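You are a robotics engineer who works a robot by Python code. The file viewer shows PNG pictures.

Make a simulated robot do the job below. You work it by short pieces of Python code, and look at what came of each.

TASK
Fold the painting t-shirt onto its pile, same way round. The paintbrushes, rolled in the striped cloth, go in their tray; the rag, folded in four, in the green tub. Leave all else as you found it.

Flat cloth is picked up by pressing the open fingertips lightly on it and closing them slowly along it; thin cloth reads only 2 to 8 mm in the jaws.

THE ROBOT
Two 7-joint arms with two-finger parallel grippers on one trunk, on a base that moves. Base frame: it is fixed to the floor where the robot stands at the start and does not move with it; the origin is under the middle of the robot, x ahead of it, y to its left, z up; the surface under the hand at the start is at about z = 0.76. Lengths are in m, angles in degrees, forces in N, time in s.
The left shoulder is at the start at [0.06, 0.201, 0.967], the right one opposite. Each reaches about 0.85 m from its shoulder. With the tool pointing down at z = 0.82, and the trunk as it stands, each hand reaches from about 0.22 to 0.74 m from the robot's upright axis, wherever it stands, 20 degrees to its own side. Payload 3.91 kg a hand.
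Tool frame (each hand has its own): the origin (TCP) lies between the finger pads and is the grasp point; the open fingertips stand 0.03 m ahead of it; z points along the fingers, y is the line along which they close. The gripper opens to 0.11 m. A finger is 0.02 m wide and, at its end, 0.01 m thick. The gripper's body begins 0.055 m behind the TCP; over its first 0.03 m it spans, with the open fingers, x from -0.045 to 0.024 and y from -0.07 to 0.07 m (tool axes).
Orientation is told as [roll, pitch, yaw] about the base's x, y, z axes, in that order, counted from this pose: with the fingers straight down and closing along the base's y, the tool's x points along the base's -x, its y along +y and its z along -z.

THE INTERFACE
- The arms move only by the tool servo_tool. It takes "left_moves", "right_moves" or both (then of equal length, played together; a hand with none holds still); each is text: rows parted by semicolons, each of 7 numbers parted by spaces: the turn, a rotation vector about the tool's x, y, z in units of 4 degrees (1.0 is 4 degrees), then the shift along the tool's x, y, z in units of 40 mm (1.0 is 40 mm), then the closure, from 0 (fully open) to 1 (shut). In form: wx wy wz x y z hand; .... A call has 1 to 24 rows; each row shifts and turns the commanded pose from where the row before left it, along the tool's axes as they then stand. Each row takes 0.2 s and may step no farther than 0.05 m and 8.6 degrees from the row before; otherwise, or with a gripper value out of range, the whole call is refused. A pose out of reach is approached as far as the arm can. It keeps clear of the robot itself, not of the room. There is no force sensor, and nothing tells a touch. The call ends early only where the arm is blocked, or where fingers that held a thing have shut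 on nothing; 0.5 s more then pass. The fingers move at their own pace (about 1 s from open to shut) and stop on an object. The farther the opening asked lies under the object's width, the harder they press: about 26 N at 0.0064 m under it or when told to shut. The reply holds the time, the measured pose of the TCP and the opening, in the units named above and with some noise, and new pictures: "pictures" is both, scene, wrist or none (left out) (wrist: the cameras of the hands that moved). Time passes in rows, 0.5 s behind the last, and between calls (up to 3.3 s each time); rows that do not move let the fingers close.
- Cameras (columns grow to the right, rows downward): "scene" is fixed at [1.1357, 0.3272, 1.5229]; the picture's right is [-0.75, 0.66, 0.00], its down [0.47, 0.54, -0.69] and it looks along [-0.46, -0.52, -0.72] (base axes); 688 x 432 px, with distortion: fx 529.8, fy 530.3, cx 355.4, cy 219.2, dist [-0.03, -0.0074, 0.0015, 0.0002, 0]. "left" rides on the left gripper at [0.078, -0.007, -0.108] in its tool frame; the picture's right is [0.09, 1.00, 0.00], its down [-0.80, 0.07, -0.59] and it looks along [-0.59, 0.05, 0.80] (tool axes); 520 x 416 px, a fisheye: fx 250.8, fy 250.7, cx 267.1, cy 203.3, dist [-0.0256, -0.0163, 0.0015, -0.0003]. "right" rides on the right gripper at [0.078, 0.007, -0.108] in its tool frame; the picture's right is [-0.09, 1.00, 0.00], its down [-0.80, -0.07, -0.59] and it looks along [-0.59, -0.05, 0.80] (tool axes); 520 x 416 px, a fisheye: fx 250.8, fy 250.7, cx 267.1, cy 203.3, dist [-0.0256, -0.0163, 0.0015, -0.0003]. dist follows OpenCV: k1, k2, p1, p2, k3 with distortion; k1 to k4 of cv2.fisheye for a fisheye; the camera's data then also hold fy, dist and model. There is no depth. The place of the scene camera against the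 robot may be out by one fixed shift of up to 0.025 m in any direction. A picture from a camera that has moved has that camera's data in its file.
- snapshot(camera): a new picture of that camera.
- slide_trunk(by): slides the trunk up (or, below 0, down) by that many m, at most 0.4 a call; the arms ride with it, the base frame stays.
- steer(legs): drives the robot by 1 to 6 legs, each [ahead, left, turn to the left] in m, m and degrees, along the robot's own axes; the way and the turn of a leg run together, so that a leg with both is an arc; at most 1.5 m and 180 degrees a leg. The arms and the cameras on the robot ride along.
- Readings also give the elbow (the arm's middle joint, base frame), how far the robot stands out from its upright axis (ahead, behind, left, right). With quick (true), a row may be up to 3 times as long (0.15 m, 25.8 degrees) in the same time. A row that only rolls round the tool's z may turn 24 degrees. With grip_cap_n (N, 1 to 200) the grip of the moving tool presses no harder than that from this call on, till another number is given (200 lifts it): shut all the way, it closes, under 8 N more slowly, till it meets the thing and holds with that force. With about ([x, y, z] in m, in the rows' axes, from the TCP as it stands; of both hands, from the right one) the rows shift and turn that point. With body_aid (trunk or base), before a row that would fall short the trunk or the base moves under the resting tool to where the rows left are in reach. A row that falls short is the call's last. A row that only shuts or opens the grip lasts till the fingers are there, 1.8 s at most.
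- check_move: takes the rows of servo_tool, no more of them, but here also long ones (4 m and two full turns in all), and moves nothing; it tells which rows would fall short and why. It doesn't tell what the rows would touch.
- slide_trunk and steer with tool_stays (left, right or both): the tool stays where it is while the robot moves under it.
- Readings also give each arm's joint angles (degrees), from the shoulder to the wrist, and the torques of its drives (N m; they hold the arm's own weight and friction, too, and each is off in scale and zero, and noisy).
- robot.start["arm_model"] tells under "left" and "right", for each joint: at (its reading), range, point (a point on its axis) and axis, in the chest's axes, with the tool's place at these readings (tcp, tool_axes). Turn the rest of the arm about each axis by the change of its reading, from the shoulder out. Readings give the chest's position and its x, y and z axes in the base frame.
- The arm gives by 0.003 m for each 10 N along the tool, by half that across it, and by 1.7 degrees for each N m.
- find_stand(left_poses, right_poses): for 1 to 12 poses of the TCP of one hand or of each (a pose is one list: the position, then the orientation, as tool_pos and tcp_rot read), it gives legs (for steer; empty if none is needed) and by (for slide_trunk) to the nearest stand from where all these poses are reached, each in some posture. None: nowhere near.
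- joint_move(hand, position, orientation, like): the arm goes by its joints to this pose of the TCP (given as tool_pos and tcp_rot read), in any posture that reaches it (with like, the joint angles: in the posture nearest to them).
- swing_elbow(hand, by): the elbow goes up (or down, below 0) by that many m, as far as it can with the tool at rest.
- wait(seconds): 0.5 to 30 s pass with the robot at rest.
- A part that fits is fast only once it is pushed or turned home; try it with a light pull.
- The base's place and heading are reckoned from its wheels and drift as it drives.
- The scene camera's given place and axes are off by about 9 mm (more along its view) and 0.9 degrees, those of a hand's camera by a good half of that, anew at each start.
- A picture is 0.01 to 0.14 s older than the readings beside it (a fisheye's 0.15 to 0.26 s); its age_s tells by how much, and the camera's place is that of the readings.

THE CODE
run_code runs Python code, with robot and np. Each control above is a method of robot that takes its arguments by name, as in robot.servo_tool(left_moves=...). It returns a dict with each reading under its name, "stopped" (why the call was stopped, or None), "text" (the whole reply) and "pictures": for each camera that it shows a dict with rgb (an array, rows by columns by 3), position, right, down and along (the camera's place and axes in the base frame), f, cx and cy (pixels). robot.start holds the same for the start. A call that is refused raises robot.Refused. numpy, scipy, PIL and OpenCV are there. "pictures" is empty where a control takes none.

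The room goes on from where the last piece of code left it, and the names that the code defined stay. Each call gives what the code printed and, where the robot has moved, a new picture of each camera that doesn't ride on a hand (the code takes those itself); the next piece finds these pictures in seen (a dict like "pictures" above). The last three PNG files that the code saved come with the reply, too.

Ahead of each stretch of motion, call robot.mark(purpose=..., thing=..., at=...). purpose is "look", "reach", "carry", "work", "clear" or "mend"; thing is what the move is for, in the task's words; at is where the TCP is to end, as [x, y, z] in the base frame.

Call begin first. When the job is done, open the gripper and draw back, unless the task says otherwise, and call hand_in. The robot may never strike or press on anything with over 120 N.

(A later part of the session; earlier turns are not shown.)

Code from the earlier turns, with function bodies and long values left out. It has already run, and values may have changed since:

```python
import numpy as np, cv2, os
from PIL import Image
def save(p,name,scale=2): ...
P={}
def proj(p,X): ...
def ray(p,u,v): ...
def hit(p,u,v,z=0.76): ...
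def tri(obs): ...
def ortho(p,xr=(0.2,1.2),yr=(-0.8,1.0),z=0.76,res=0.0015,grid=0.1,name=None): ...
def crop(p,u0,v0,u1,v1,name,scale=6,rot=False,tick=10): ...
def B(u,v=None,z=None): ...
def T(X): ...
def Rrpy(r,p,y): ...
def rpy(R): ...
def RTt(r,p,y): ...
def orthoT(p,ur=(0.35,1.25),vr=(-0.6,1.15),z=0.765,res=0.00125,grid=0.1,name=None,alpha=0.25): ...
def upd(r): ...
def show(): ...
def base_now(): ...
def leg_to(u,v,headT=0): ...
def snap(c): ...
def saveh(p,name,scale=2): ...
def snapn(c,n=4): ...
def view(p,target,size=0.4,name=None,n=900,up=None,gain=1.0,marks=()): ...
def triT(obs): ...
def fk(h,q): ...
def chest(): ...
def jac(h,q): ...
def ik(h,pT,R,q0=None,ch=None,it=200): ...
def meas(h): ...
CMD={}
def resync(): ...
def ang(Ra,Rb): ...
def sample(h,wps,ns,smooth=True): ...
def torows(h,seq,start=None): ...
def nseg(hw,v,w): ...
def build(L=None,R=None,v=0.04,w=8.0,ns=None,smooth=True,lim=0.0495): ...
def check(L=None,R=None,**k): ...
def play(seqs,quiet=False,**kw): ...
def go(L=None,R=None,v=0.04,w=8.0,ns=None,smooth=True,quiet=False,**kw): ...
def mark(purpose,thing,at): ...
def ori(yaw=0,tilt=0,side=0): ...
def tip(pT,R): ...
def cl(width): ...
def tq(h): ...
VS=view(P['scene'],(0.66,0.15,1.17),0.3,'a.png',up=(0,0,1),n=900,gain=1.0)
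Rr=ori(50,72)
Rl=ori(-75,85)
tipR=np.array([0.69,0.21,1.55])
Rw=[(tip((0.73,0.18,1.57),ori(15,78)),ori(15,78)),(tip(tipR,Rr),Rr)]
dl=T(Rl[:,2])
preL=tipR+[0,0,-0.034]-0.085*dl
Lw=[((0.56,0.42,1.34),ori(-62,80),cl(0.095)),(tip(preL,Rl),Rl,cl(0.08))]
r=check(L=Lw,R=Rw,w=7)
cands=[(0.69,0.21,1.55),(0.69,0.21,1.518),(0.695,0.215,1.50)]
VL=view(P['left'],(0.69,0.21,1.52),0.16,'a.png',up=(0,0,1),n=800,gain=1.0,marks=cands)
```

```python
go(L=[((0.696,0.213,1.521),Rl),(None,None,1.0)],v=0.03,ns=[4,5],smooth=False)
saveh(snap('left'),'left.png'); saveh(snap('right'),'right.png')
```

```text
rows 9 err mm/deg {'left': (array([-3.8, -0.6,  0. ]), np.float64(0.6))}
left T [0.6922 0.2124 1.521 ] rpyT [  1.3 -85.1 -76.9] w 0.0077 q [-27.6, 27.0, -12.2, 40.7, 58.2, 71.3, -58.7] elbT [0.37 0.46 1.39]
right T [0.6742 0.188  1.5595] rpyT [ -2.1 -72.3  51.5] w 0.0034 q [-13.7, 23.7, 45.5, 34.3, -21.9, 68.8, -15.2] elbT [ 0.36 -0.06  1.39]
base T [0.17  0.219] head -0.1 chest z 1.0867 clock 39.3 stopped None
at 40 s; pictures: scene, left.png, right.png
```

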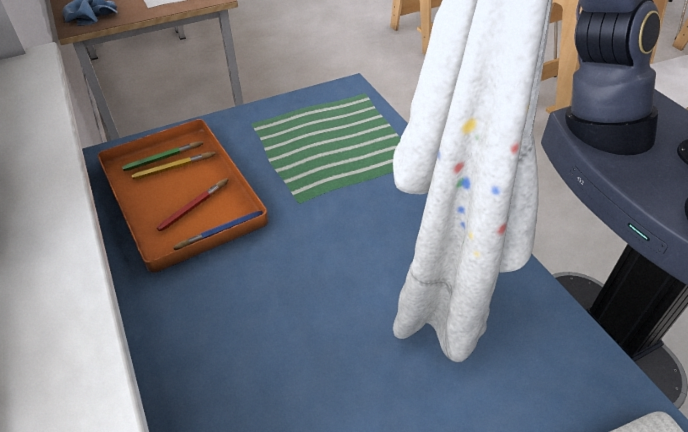

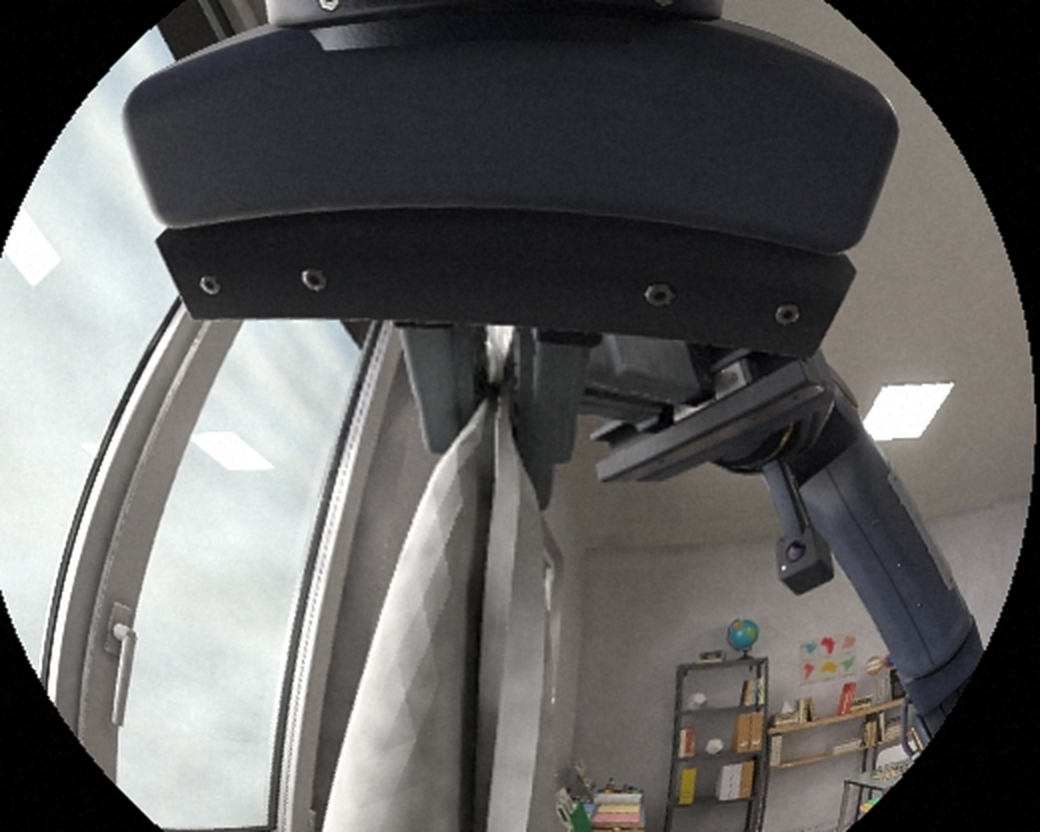

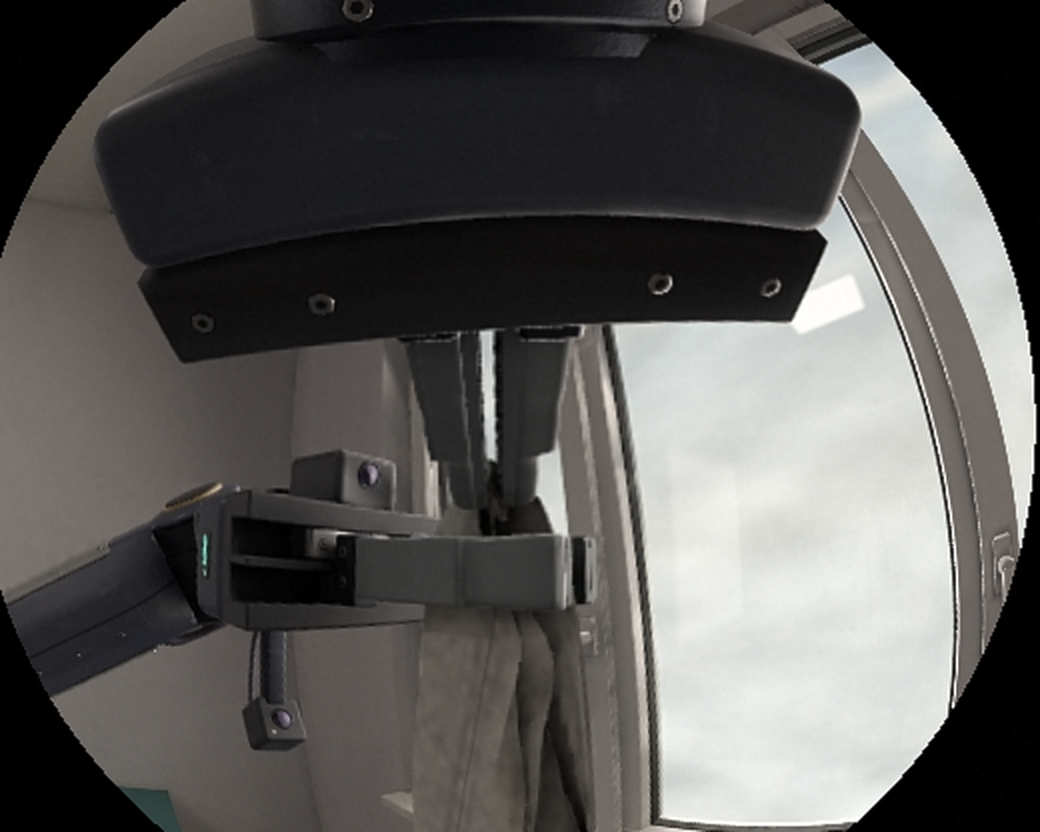

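```python
dr=T(Rr[:,2])
Rw=[(None,None,cl(0.035)),(CMD['right'][0]-0.07*dr,None,cl(0.07)),((0.55,0.05,1.36),ori(48,72),cl(0.09)),((0.52,0.05,1.12),ori(45,75),cl(0.09))]
Lw=[None,None,((0.72,0.26,1.545),ori(-45,85)),((0.74,0.30,1.56),ori(-15,85))]
r=check(L=Lw,R=Rw,w=6,ns=[2,2,None,None])
print(ik('right',*Rw[-1][:2]),ik('left',*Lw[-1][:2]))
if 'every row' in r['text']:
    mark('reach','painting t-shirt',Rw[-1][0])
    go(L=Lw,R=Rw,w=6,ns=[2,2,None,None])
    save(snap('scene'),'scene.png'); saveh(snap('right'),'right.png')
```

```text
rows [2, 2, 7, 7] | every row is in reach
(array([  18.9,  -10.6,   -6.2,  143.9,   83.2,   51.8, -140.6]), 0.0) (array([-66.7,  21.9, -52.4,  51.6,  -1.4,  35.2,  -1. ]), 0.0001)
rows 18 err mm/deg {'left': (array([-1.5, -0.5,  0.1]), np.float64(0.3)), 'right': (array([-1.4,  0.6,  0.6]), np.float64(0.3))}
left T [0.7385 0.2995 1.5601] rpyT [ -0.2 -85.  -15.1] w 0.0054 q [-68.2, 22.0, -55.0, 52.0, 1.2, 35.1, -2.5] elbT [0.28 0.42 1.42]
right T [0.5186 0.0506 1.1206] rpyT [  0.2 -74.8  45. ] w 0.0904 q [19.2, -11.1, -5.6, 144.1, 82.9, 51.6, -140.0] elbT [ 0.17 -0.08  1.41]
base T [0.17  0.219] head -0.1 chest z 1.0871 clock 45.8 stopped None
at 48 s; pictures: scene, scene.png, right.png
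```

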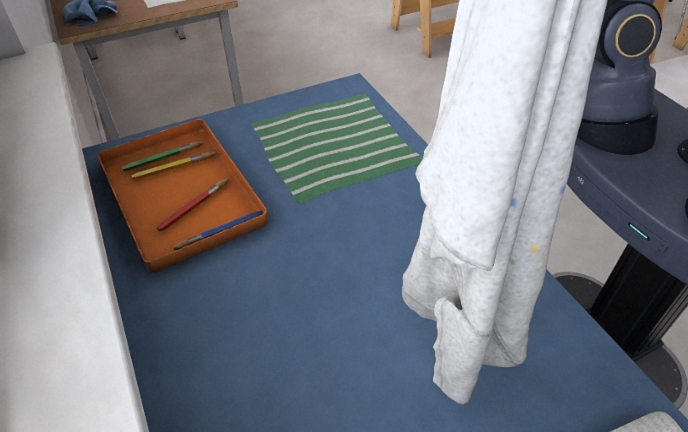

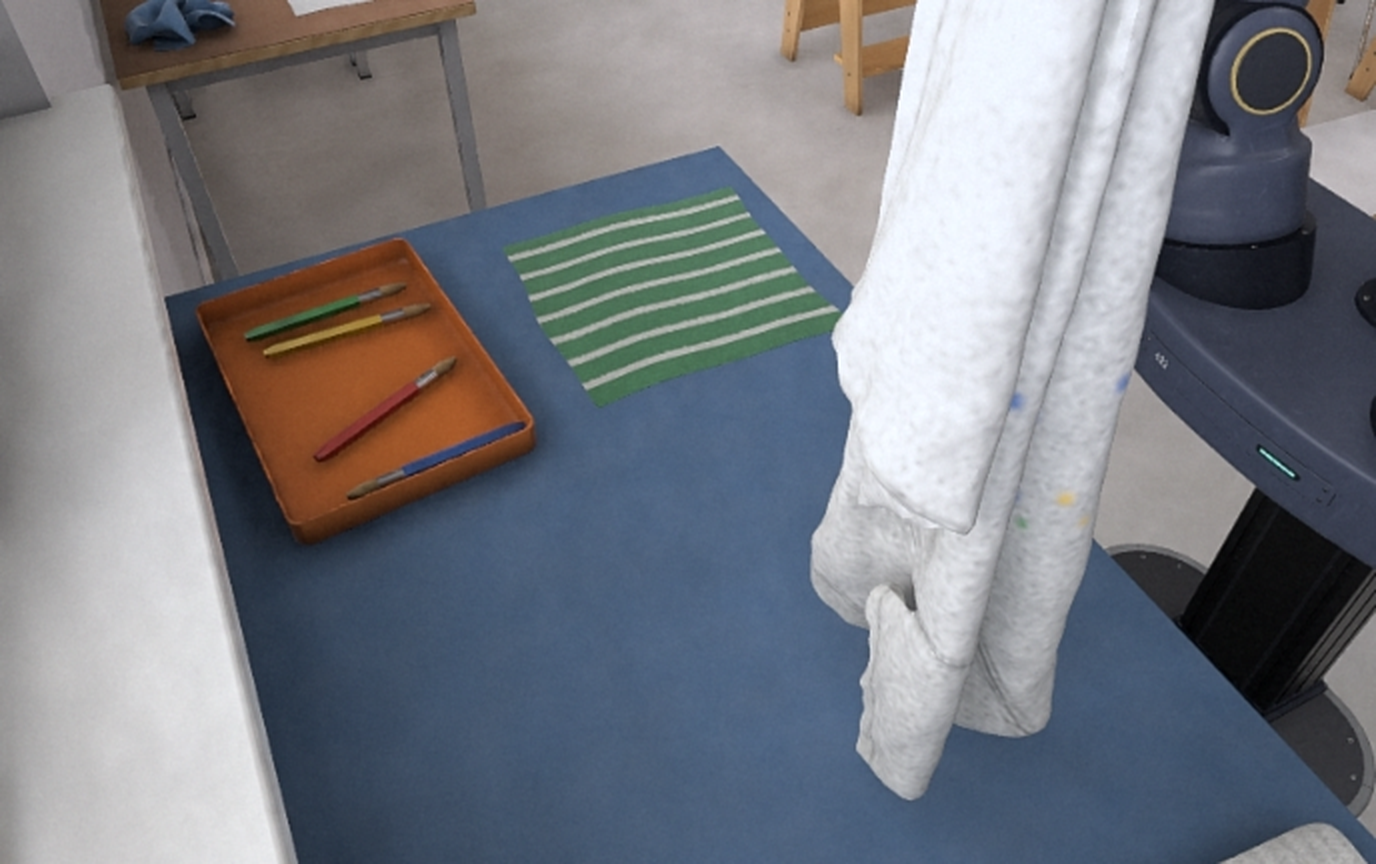

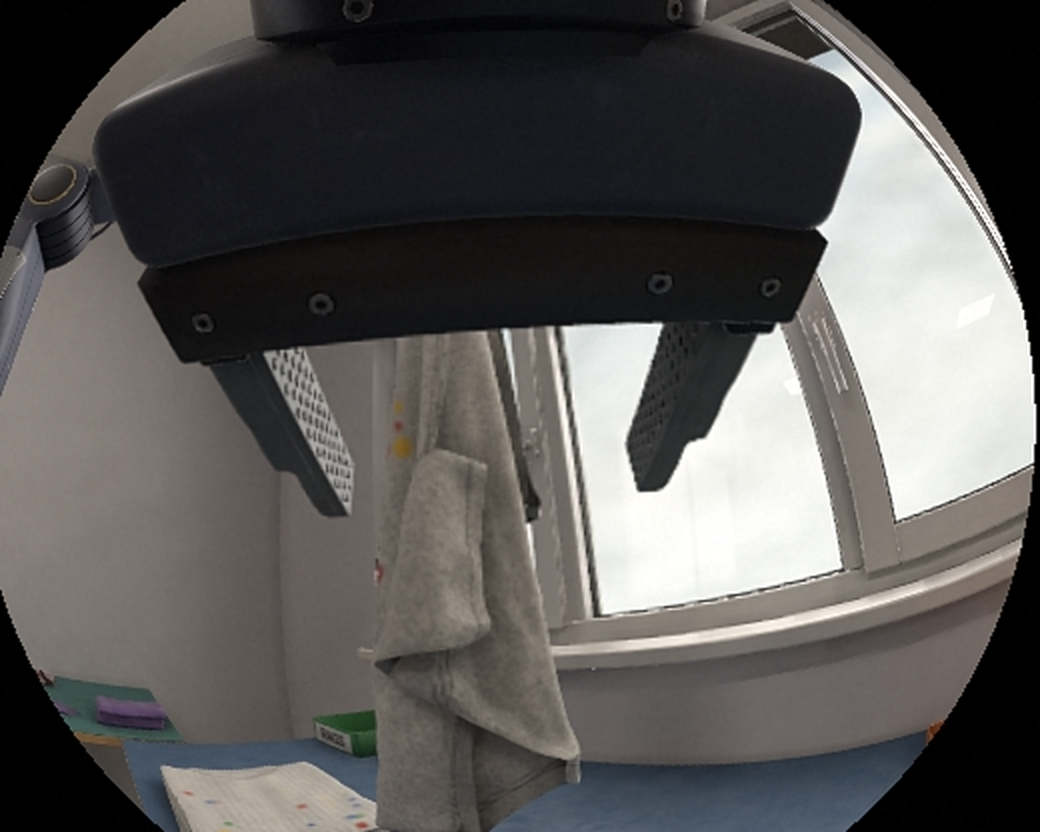

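```python
snapn('right',3); PA=P['right']
VA=view(PA,(0.69,0.25,1.10),0.35,'a.png',up=(0,0,1),n=900,gain=1.5)
Rw=[((0.60,0.06,1.11),ori(68,75)),((0.675,0.10,1.10),ori(88,75),cl(0.07))]
r=check(R=Rw,w=7); print(ik('right',*Rw[-1][:2]))
if 'every row' in r['text']:
    mark('reach','painting t-shirt',(0.69,0.23,1.08))
    go(R=Rw,w=7)
    snapn('right',3); PB=P['right']; saveh(PB,'right.png')
    VB=view(PB,(0.69,0.25,1.10),0.35,'b.png',up=(0,0,1),n=900,gain=1.5)
```

```text
rows [4, 3] | every row is in reach
(array([  11.3,   34.2,    0.2,   90.7,   56.1,   76.9, -124.4]), 0.0001)
rows 7 err mm/deg {'right': (array([-0.4,  1.4,  1.1]), np.float64(0.2))}
left T [0.7387 0.2996 1.5603] rpyT [ -0.2 -85.  -15.1] w 0.0054 q [-68.5, 21.9, -55.2, 52.1, 1.0, 35.1, -2.4] elbT [0.28 0.42 1.42]
right T [0.6746 0.1014 1.1011] rpyT [  0.8 -75.   87.1] w 0.0701 q [11.0, 33.6, 0.2, 91.3, 56.2, 76.6, -124.2] elbT [ 0.41 -0.11  1.34]
base T [0.17  0.219] head -0.1 chest z 1.0871 clock 51.3 stopped None
at 52 s; pictures: scene, a.png, right.png, b.png
```

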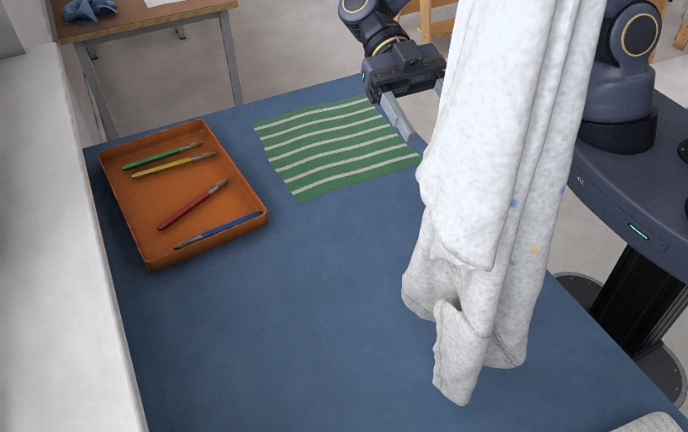

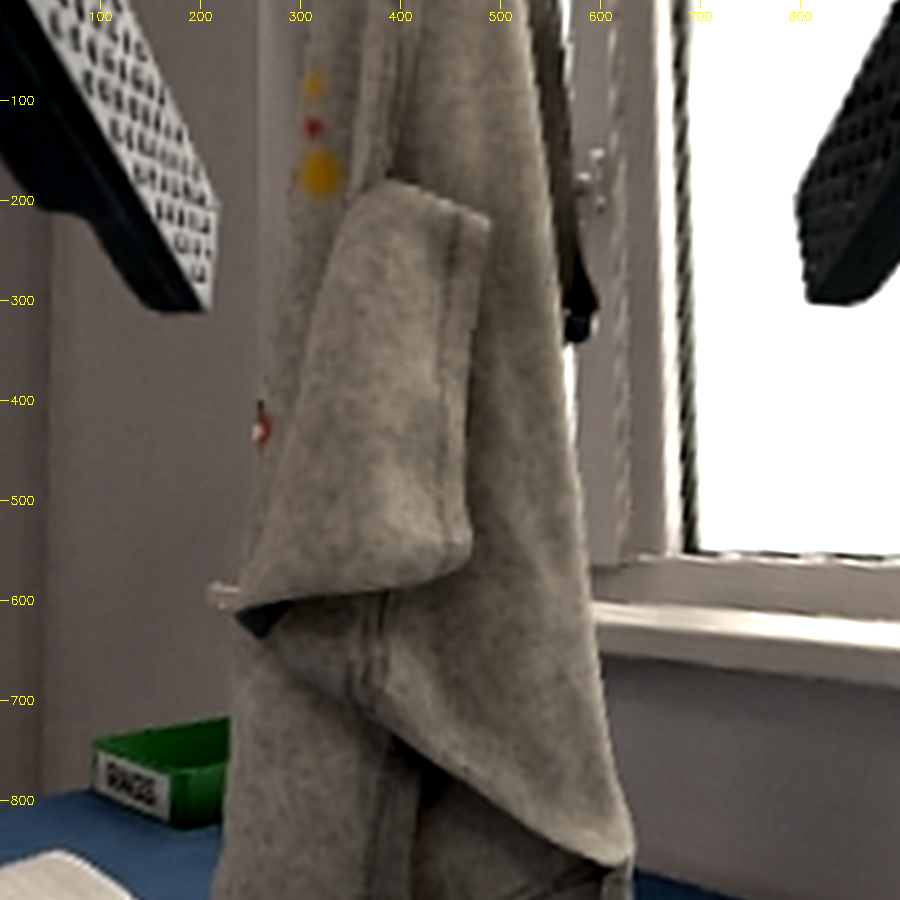

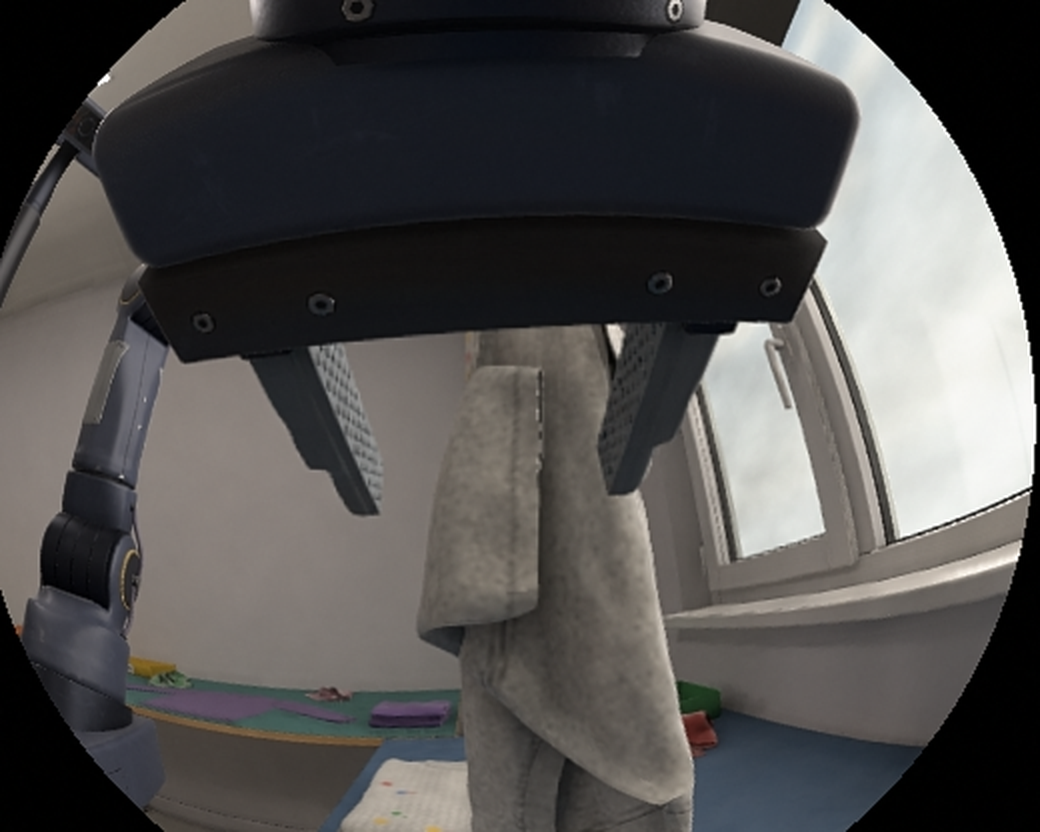

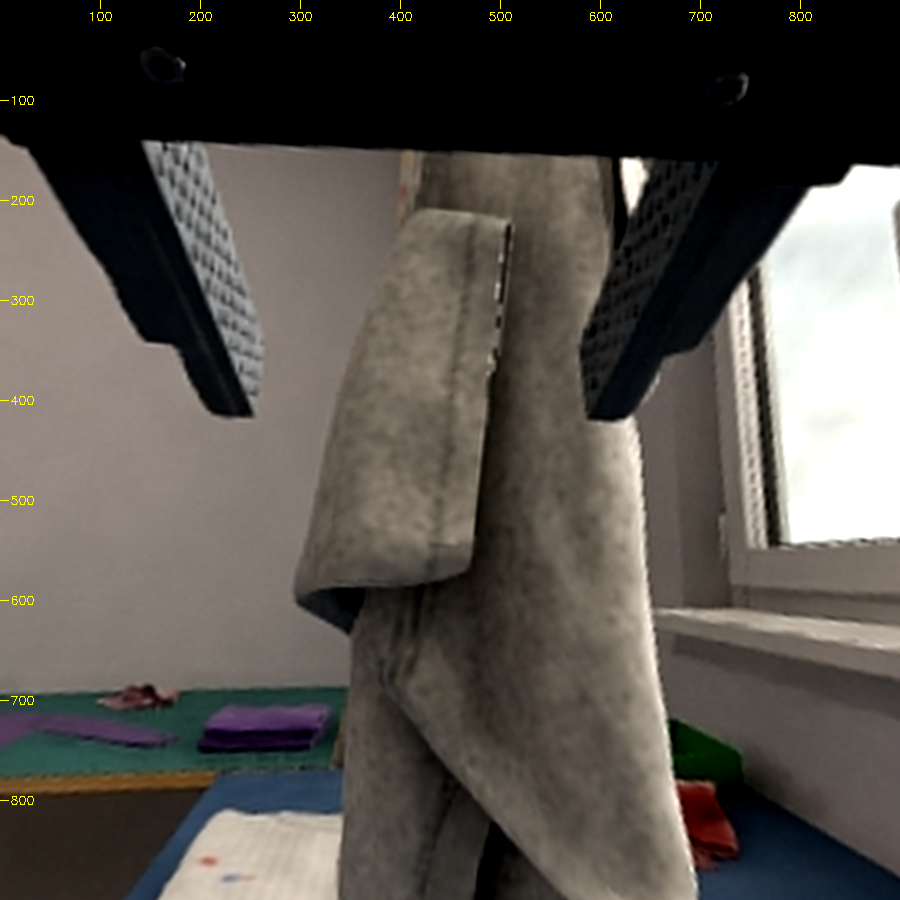

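```python
for n,a,b in [('cuff underarm',(490,220),(510,222)),('cuff top',(468,562),(470,568)),('sleeve bend',(236,613),(295,597)),('shoulder',(365,690),(390,682)),('armpit',(392,180),(420,210)),('cuff stitch',(443,545),(432,545))]:
    print(n,triT([(VA,*a),(VB,*b)]))
show()
```

```text
cuff underarm (array([0.7154, 0.2528, 1.1972]), array([0.0003, 0.0003]))
cuff top (array([0.6974, 0.2478, 1.0556]), array([0.0009, 0.0009]))
sleeve bend (array([0.6267, 0.3007, 1.04  ]), array([0.0023, 0.0023]))
shoulder (array([0.6682, 0.2748, 1.0086]), array([0.0012, 0.0012]))
armpit (array([0.6787, 0.272 , 1.2107]), array([0.0006, 0.0006]))
cuff stitch (array([0.6829, 0.2463, 1.0633]), array([0.0001, 0.0001]))
left T [0.7387 0.2996 1.5603] rpyT [ -0.2 -85.  -15.1] w 0.0054 q [-68.5, 21.9, -55.2, 52.1, 1.0, 35.1, -2.4] elbT [0.28 0.42 1.42]
right T [0.6746 0.1014 1.1011] rpyT [  0.8 -75.   87.1] w 0.0701 q [11.0, 33.6, 0.2, 91.3, 56.2, 76.6, -124.2] elbT [ 0.41 -0.11  1.34]
base T [0.17  0.219] head -0.1 chest z 1.0871 clock 51.3 stopped None
at 52 s; pictures: none, as the robot has not moved
```

```python
Lw=[((0.725,0.30,1.56),ori(-62,85))]
Rw=[((0.70,0.17,1.085),ori(112,80),cl(0.05))]
r=check(L=Lw,R=Rw,w=6); print(ik('right',*Rw[-1][:2]),ik('left',*Lw[-1][:2]))
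if 'every row' in r['text']:
    mark('reach','painting t-shirt',(0.66,0.285,1.075))
    go(L=Lw,R=Rw,w=6)
```

```text
rows [8] | every row is in reach
(array([   4.9,   54.2,    5.1,   65.6,   48.7,   94.5, -119. ]), 0.0) (array([-21.8,  29. , -19.2,  25.2,  56.8,  74.4, -48.2]), 0.0001)
rows 8 err mm/deg {'left': (array([-1.6,  0.3,  0.8]), np.float64(0.3)), 'right': (array([-1.1,  1.5,  0.4]), np.float64(0.3))}
left T [0.7234 0.3003 1.5608] rpyT [  2.9 -85.1 -65. ] w 0.0051 q [-21.2, 28.0, -16.1, 26.3, 54.3, 73.7, -48.4] elbT [0.38 0.47 1.39]
right T [0.6989 0.1715 1.0854] rpyT [  0.2 -79.7 111.7] w 0.0501 q [4.9, 53.5, 5.6, 66.7, 48.3, 93.7, -119.1] elbT [ 0.5  -0.07  1.27]
base T [0.17  0.219] head -0.1 chest z 1.0871 clock 53.8 stopped None
at 54 s; pictures: scene
```

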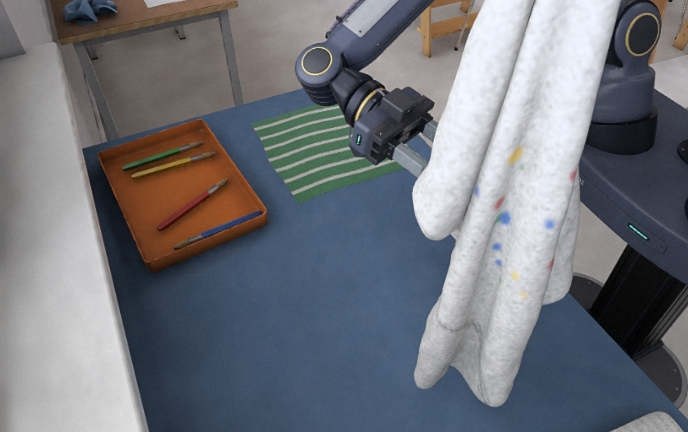

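```python
snapn('right',3); PC=P['right']; saveh(PC,'right.png')
VC=view(PC,(0.66,0.29,1.09),0.3,'b.png',up=(0,0,1),n=900,gain=1.5,marks=[(0.659,0.294,1.056)])
save(snap('scene'),'scene.png')
```

```text
at 56 s; pictures: right.png, b.png, scene.png
```

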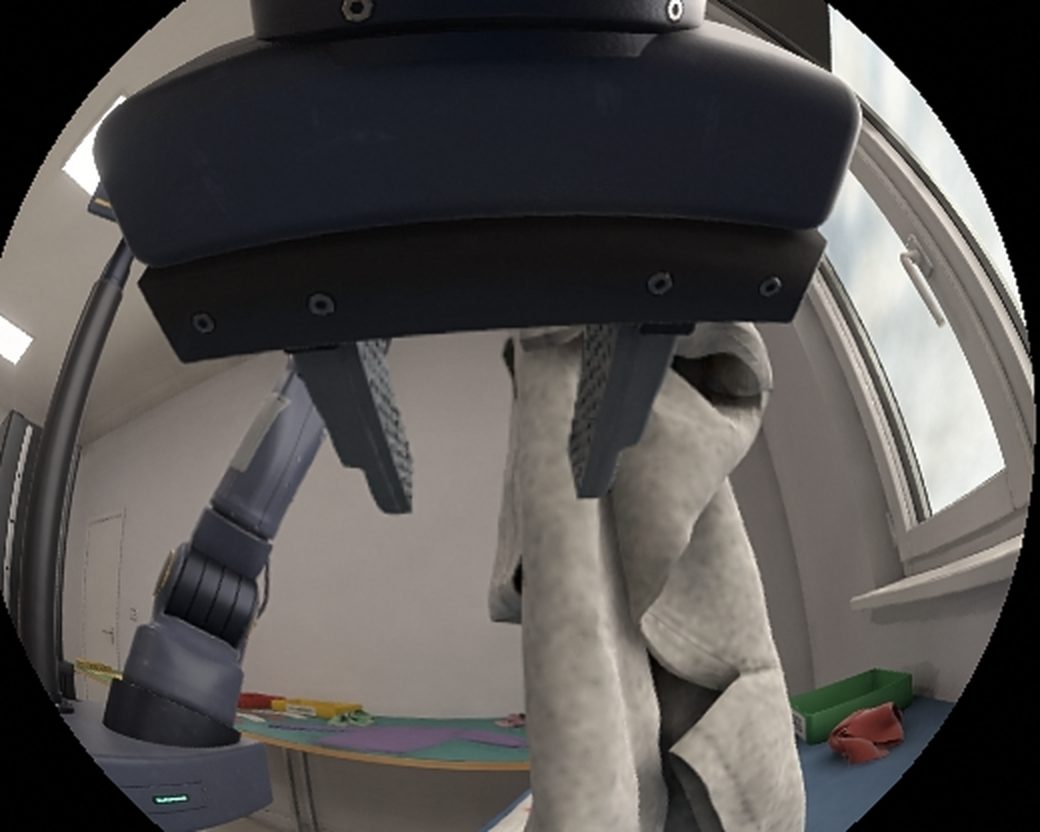

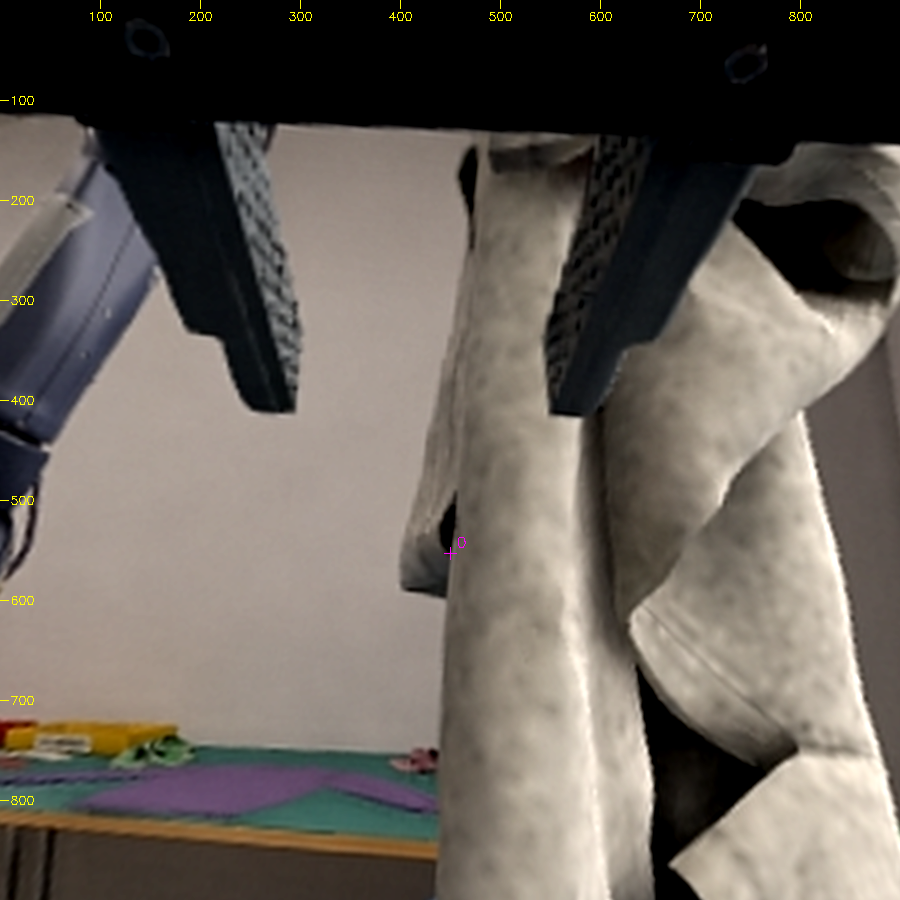

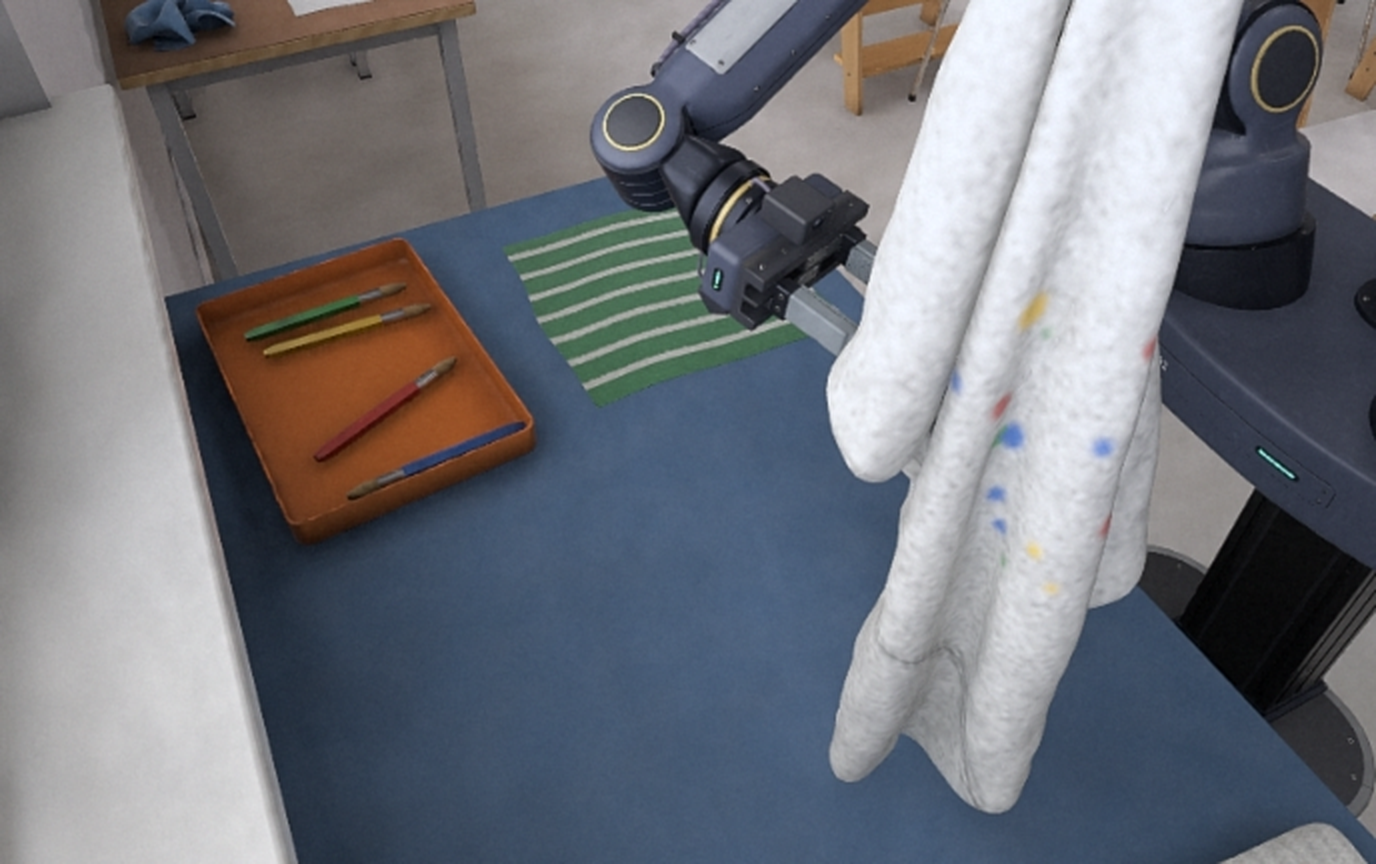

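```python
Rw=[((0.632,0.20,1.078),ori(88,84),cl(0.05))]
go(R=Rw,w=6,v=0.025)
snapn('right',3); PD=P['right']; saveh(PD,'right.png')
VD=view(PD,(0.655,0.29,1.07),0.2,'b.png',up=(0,0,1),n=900,gain=1.7,marks=[(0.657,0.295,1.056)])
VC=view(PC,(0.655,0.29,1.07),0.2,'a.png',up=(0,0,1),n=900,gain=1.7,marks=[(0.657,0.295,1.056)])
```

```text
rows 5 err mm/deg {'right': (array([-1.1,  1.3,  0.7]), np.float64(0.2))}
left T [0.724  0.3002 1.5603] rpyT [  2.4 -85.1 -64.4] w 0.0051 q [-21.2, 28.1, -16.2, 26.2, 54.3, 73.6, -48.4] elbT [0.38 0.47 1.39]
right T [0.6309 0.2013 1.0787] rpyT [  0.2 -84.   88. ] w 0.0501 q [9.6, 37.6, 9.9, 105.8, 69.5, 64.7, -139.1] elbT [ 0.43 -0.11  1.33]
base T [0.17  0.219] head -0.1 chest z 1.0871 clock 57.9 stopped None
at 58 s; pictures: scene, right.png, b.png, a.png
```

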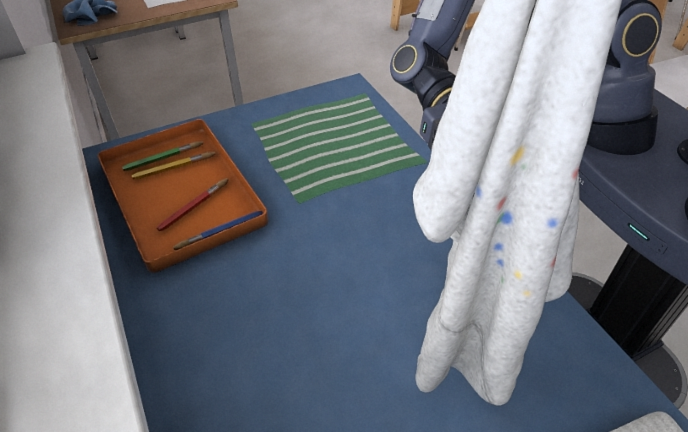

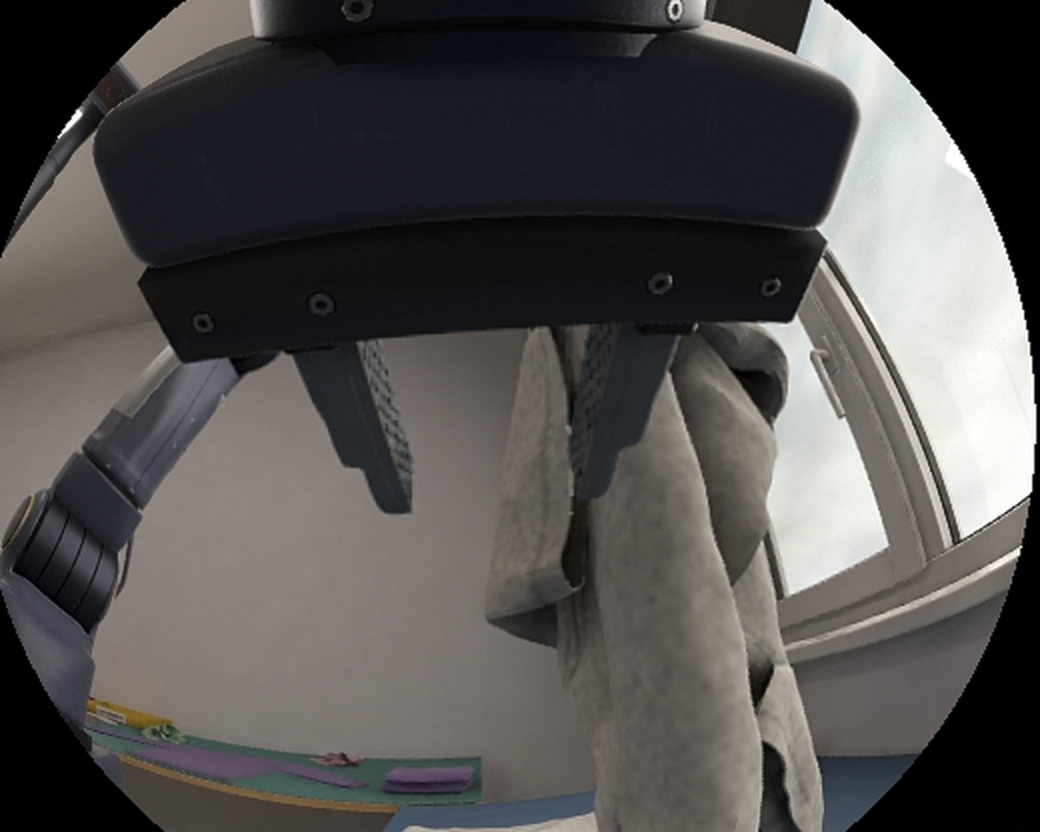

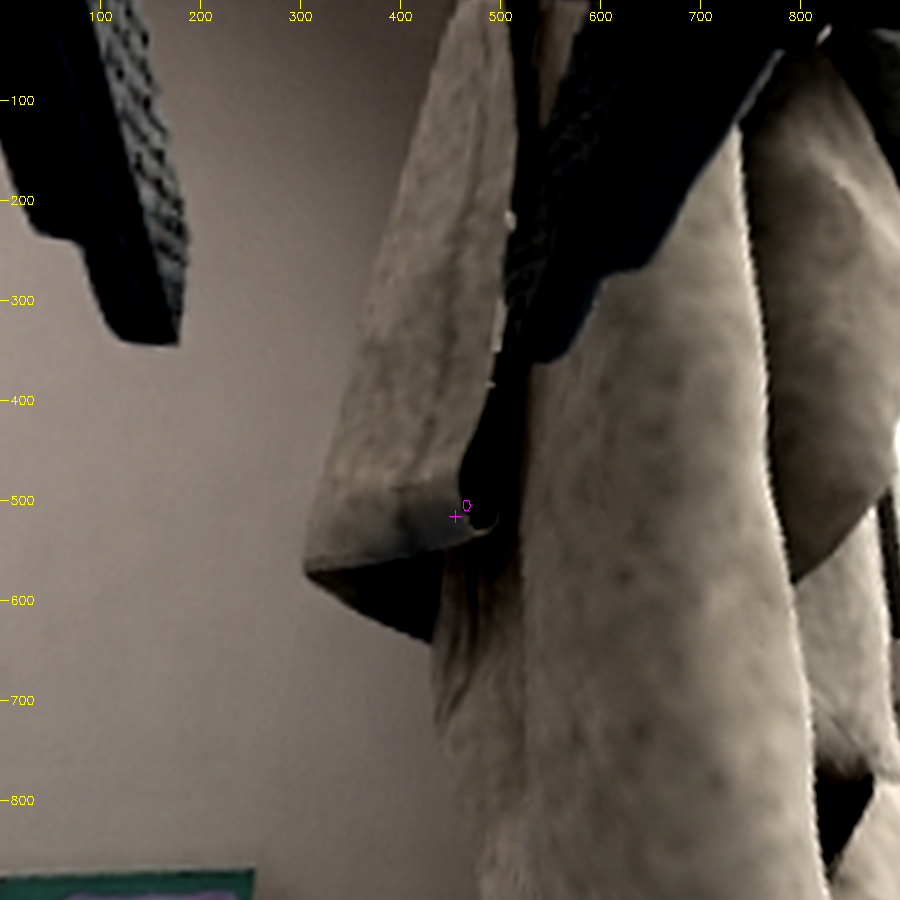

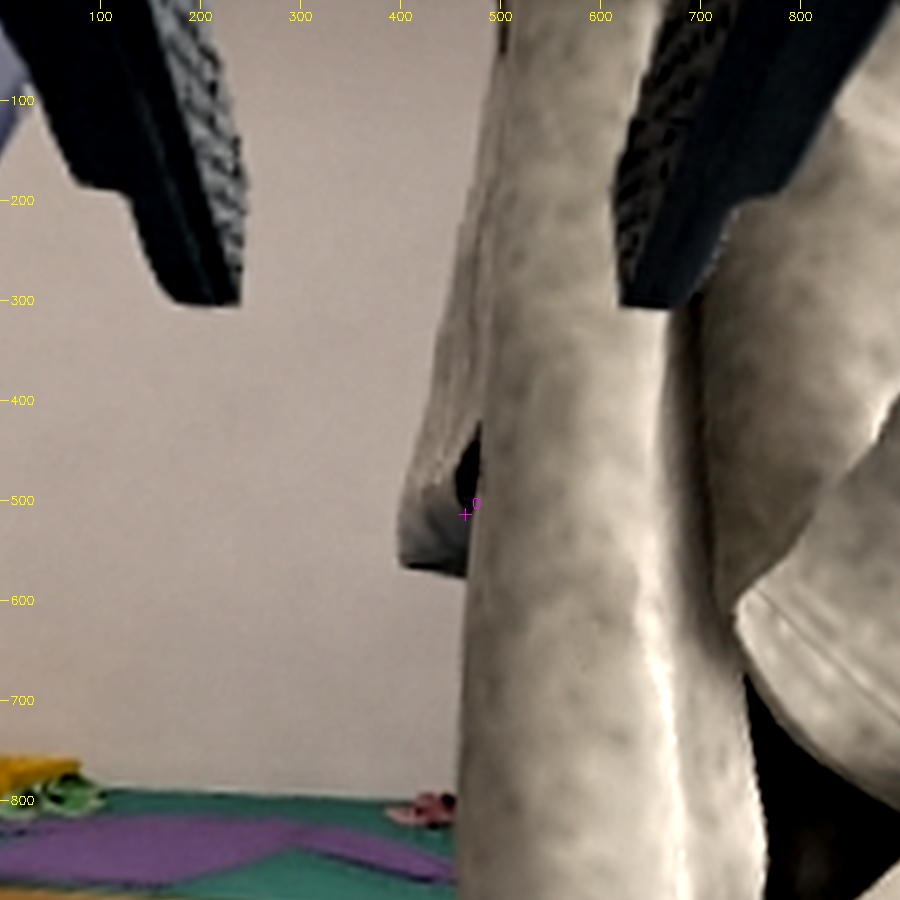

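```python
print('cuff outer',triT([(VD,460,480),(VC,456,485)]))
print('bend',triT([(VD,305,572),(VC,400,565)]))
print('fold',triT([(VD,527,480),(VC,478,480)]))
X=triT([(VD,460,480),(VC,456,485)])[0]; d=np.linalg.norm(B(X)-PD['position'])
for u,v in [(485,535),(500,520),(500,450),(495,385)]: print((u,v),np.round(T(PD['position']+d*ray(VD,u,v)),4))
print(T(PD['position']))
```

```text
cuff outer (array([0.657 , 0.2881, 1.0623]), array([0.0005, 0.0005]))
bend (array([0.6251, 0.3347, 1.0482]), array([0.0003, 0.0003]))
fold (array([0.6677, 0.2715, 1.0597]), array([0.0005, 0.0005]))
(485, 535) [0.6626 0.2894 1.051 ]
(500, 520) [0.6657 0.2882 1.0542]
(500, 450) [0.6652 0.2847 1.069 ]
(495, 385) [0.6634 0.2808 1.0826]
[0.62045618 0.08520592 1.0129    ]
at 58 s; pictures: none, as the robot has not moved
```

```python
Rg=ori(93,84)
go(R=[(tip((0.629,0.268,1.069),Rg),Rg),(tip((0.649,0.281,1.069),Rg),Rg)],v=0.012)
snapn('right',2); PE=P['right']; saveh(PE,'right.png')
VE=view(PE,(0.655,0.29,1.07),0.16,'b.png',up=(0,0,1),n=900,gain=1.0)
im=(255*(VE['rgb']/255.)**0.6).astype(np.uint8); Image.fromarray(im).save('b.png')
```

```text
rows 6 err mm/deg {'right': (array([-1.3,  0.9,  1.1]), np.float64(0.2))}
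left T [0.7242 0.3003 1.5603] rpyT [  2.4 -85.1 -64.4] w 0.0051 q [-21.3, 28.1, -16.2, 26.2, 54.3, 73.6, -48.4] elbT [0.38 0.47 1.39]
right T [0.6493 0.2521 1.0732] rpyT [  0.3 -83.9  92.5] w 0.0501 q [4.2, 44.6, 11.8, 97.9, 67.9, 62.9, -135.3] elbT [ 0.47 -0.08  1.31]
base T [0.17  0.219] head -0.1 chest z 1.0871 clock 59.7 stopped None
at 61 s; pictures: scene, right.png, b.png
```

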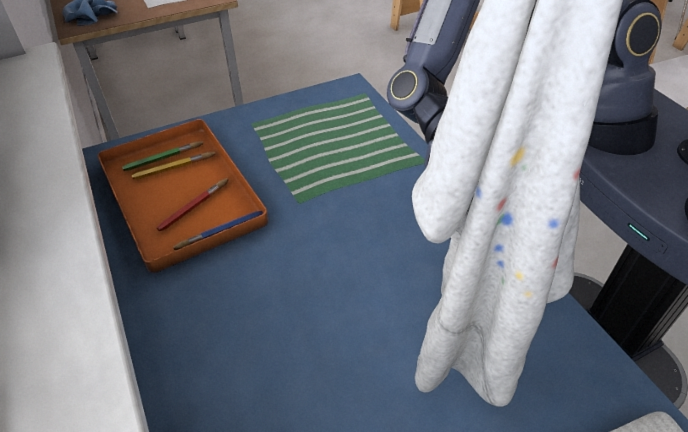

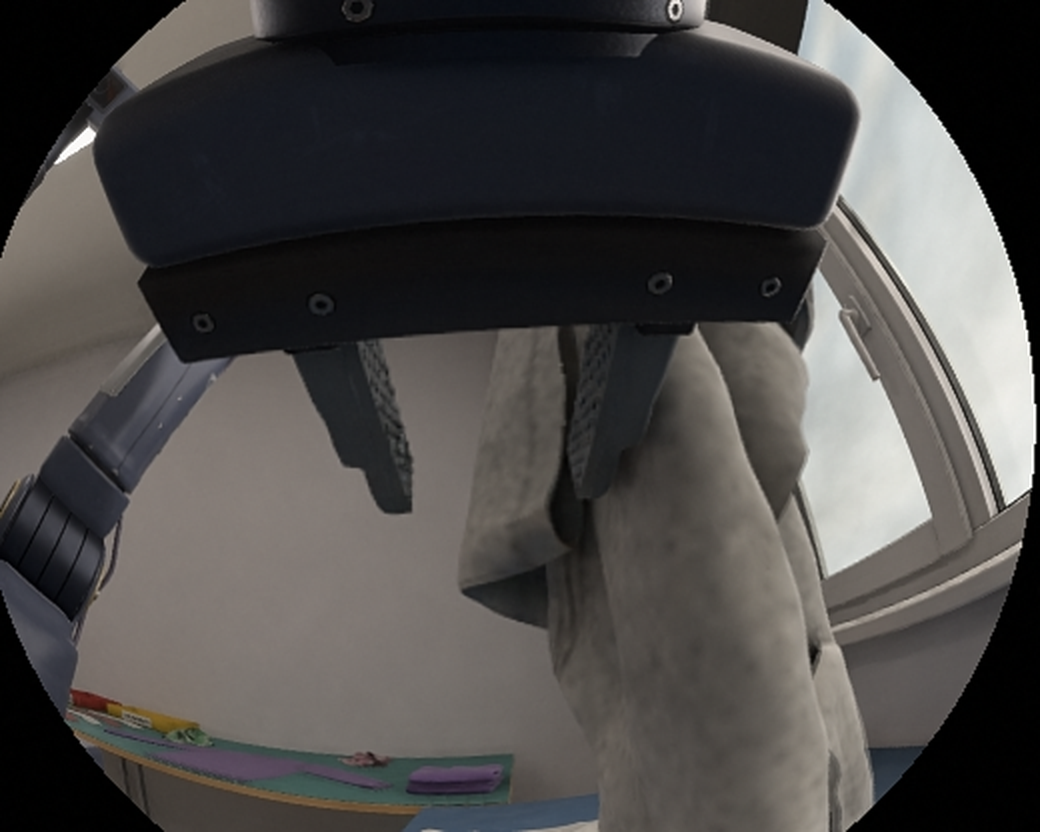

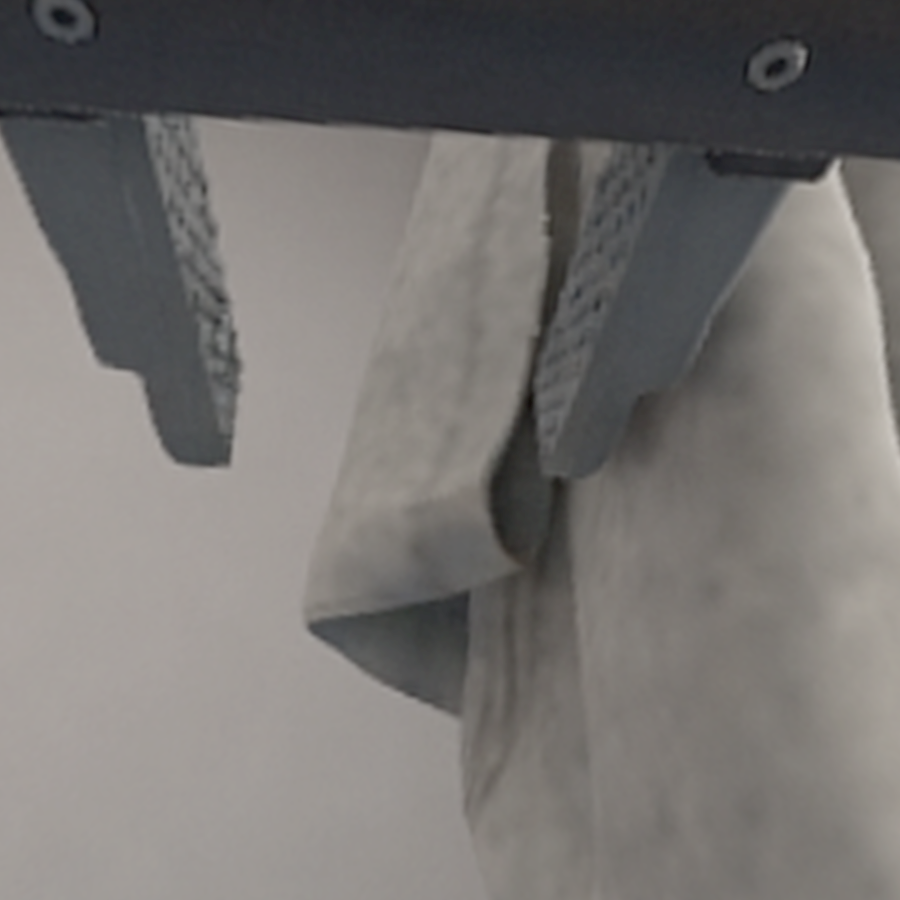

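```python
Rg2=ori(102,84)
go(R=[(tip((0.652,0.297,1.065),ori(96,84)),ori(96,84)),(tip((0.648,0.325,1.065),Rg2),Rg2)],v=0.012)
snapn('right',2); PE=P['right']
VE=view(PE,(0.65,0.31,1.07),0.16,None,up=(0,0,1),n=900,gain=1.0)
im=(255*(VE['rgb']/255.)**0.6).astype(np.uint8); Image.fromarray(im).save('b.png')
```

```text
rows 5 err mm/deg {'right': (array([-2. ,  1.5,  0.5]), np.float64(0.1))}
left T [0.724  0.3006 1.5604] rpyT [  2.4 -85.1 -64.4] w 0.0051 q [-21.3, 28.1, -16.2, 26.3, 54.3, 73.6, -48.4] elbT [0.38 0.47 1.39]
right T [0.6522 0.2973 1.0686] rpyT [ -0.2 -84.  102.1] w 0.0501 q [-1.1, 51.8, 12.6, 87.9, 62.0, 66.7, -129.5] elbT [ 0.5  -0.05  1.28]
base T [0.17  0.219] head -0.1 chest z 1.0871 clock 62.6 stopped None
at 63 s; pictures: scene, b.png
```

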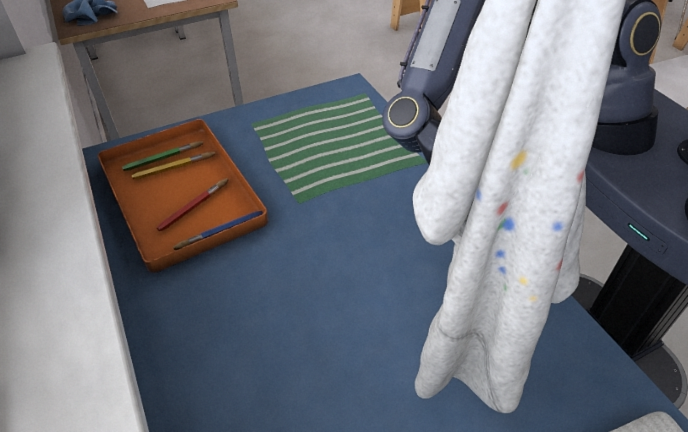

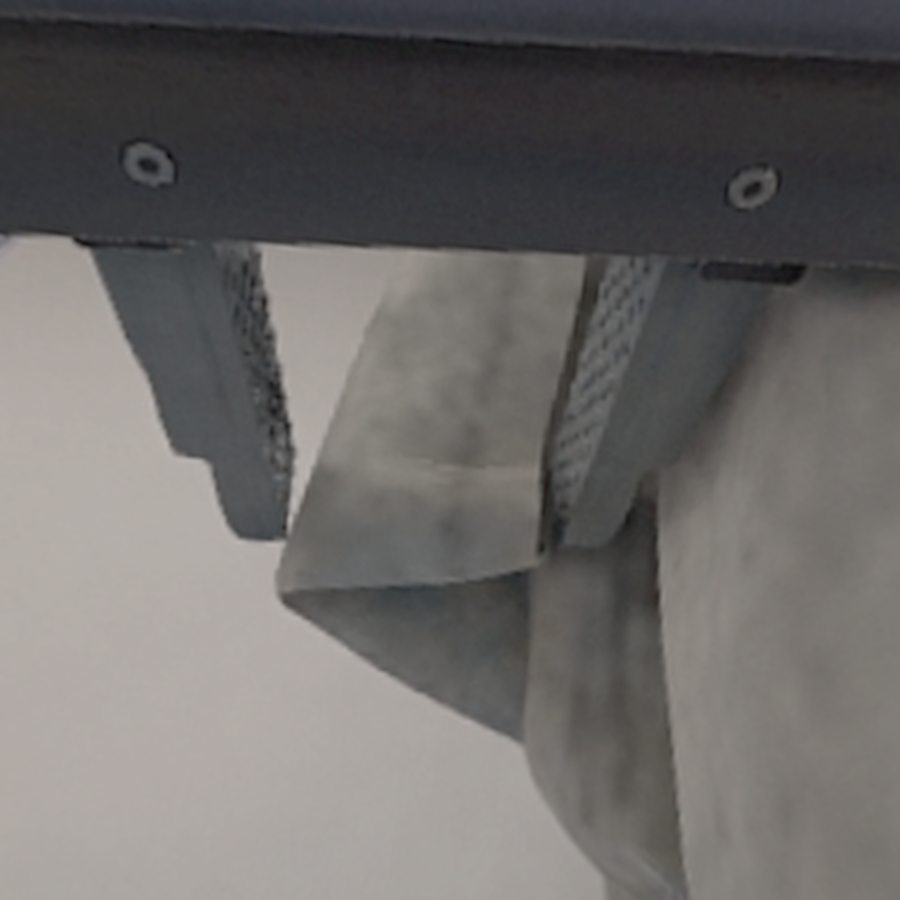

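```python
Rg3=ori(110,84)
go(R=[(tip((0.643,0.347,1.063),Rg3),Rg3)],v=0.012)
snapn('right',2); PE=P['right']
VE=view(PE,(0.645,0.335,1.07),0.16,None,up=(0,0,1),n=900,gain=1.0)
im=(255*(VE['rgb']/255.)**0.6).astype(np.uint8); Image.fromarray(im).save('b.png')
```

```text
rows 2 err mm/deg {'right': (array([-1.3,  1.6,  0.7]), np.float64(0.2))}
left T [0.7239 0.3007 1.5604] rpyT [  2.5 -85.1 -64.5] w 0.0051 q [-21.3, 28.0, -16.2, 26.3, 54.3, 73.6, -48.4] elbT [0.38 0.47 1.39]
right T [0.6519 0.3206 1.0668] rpyT [  0.6 -83.9 109.6] w 0.0501 q [-4.5, 57.2, 12.6, 79.0, 56.7, 73.0, -124.4] elbT [ 0.51 -0.02  1.27]
base T [0.17  0.219] head -0.1 chest z 1.0871 clock 64.2 stopped None
at 66 s; pictures: scene, b.png
```

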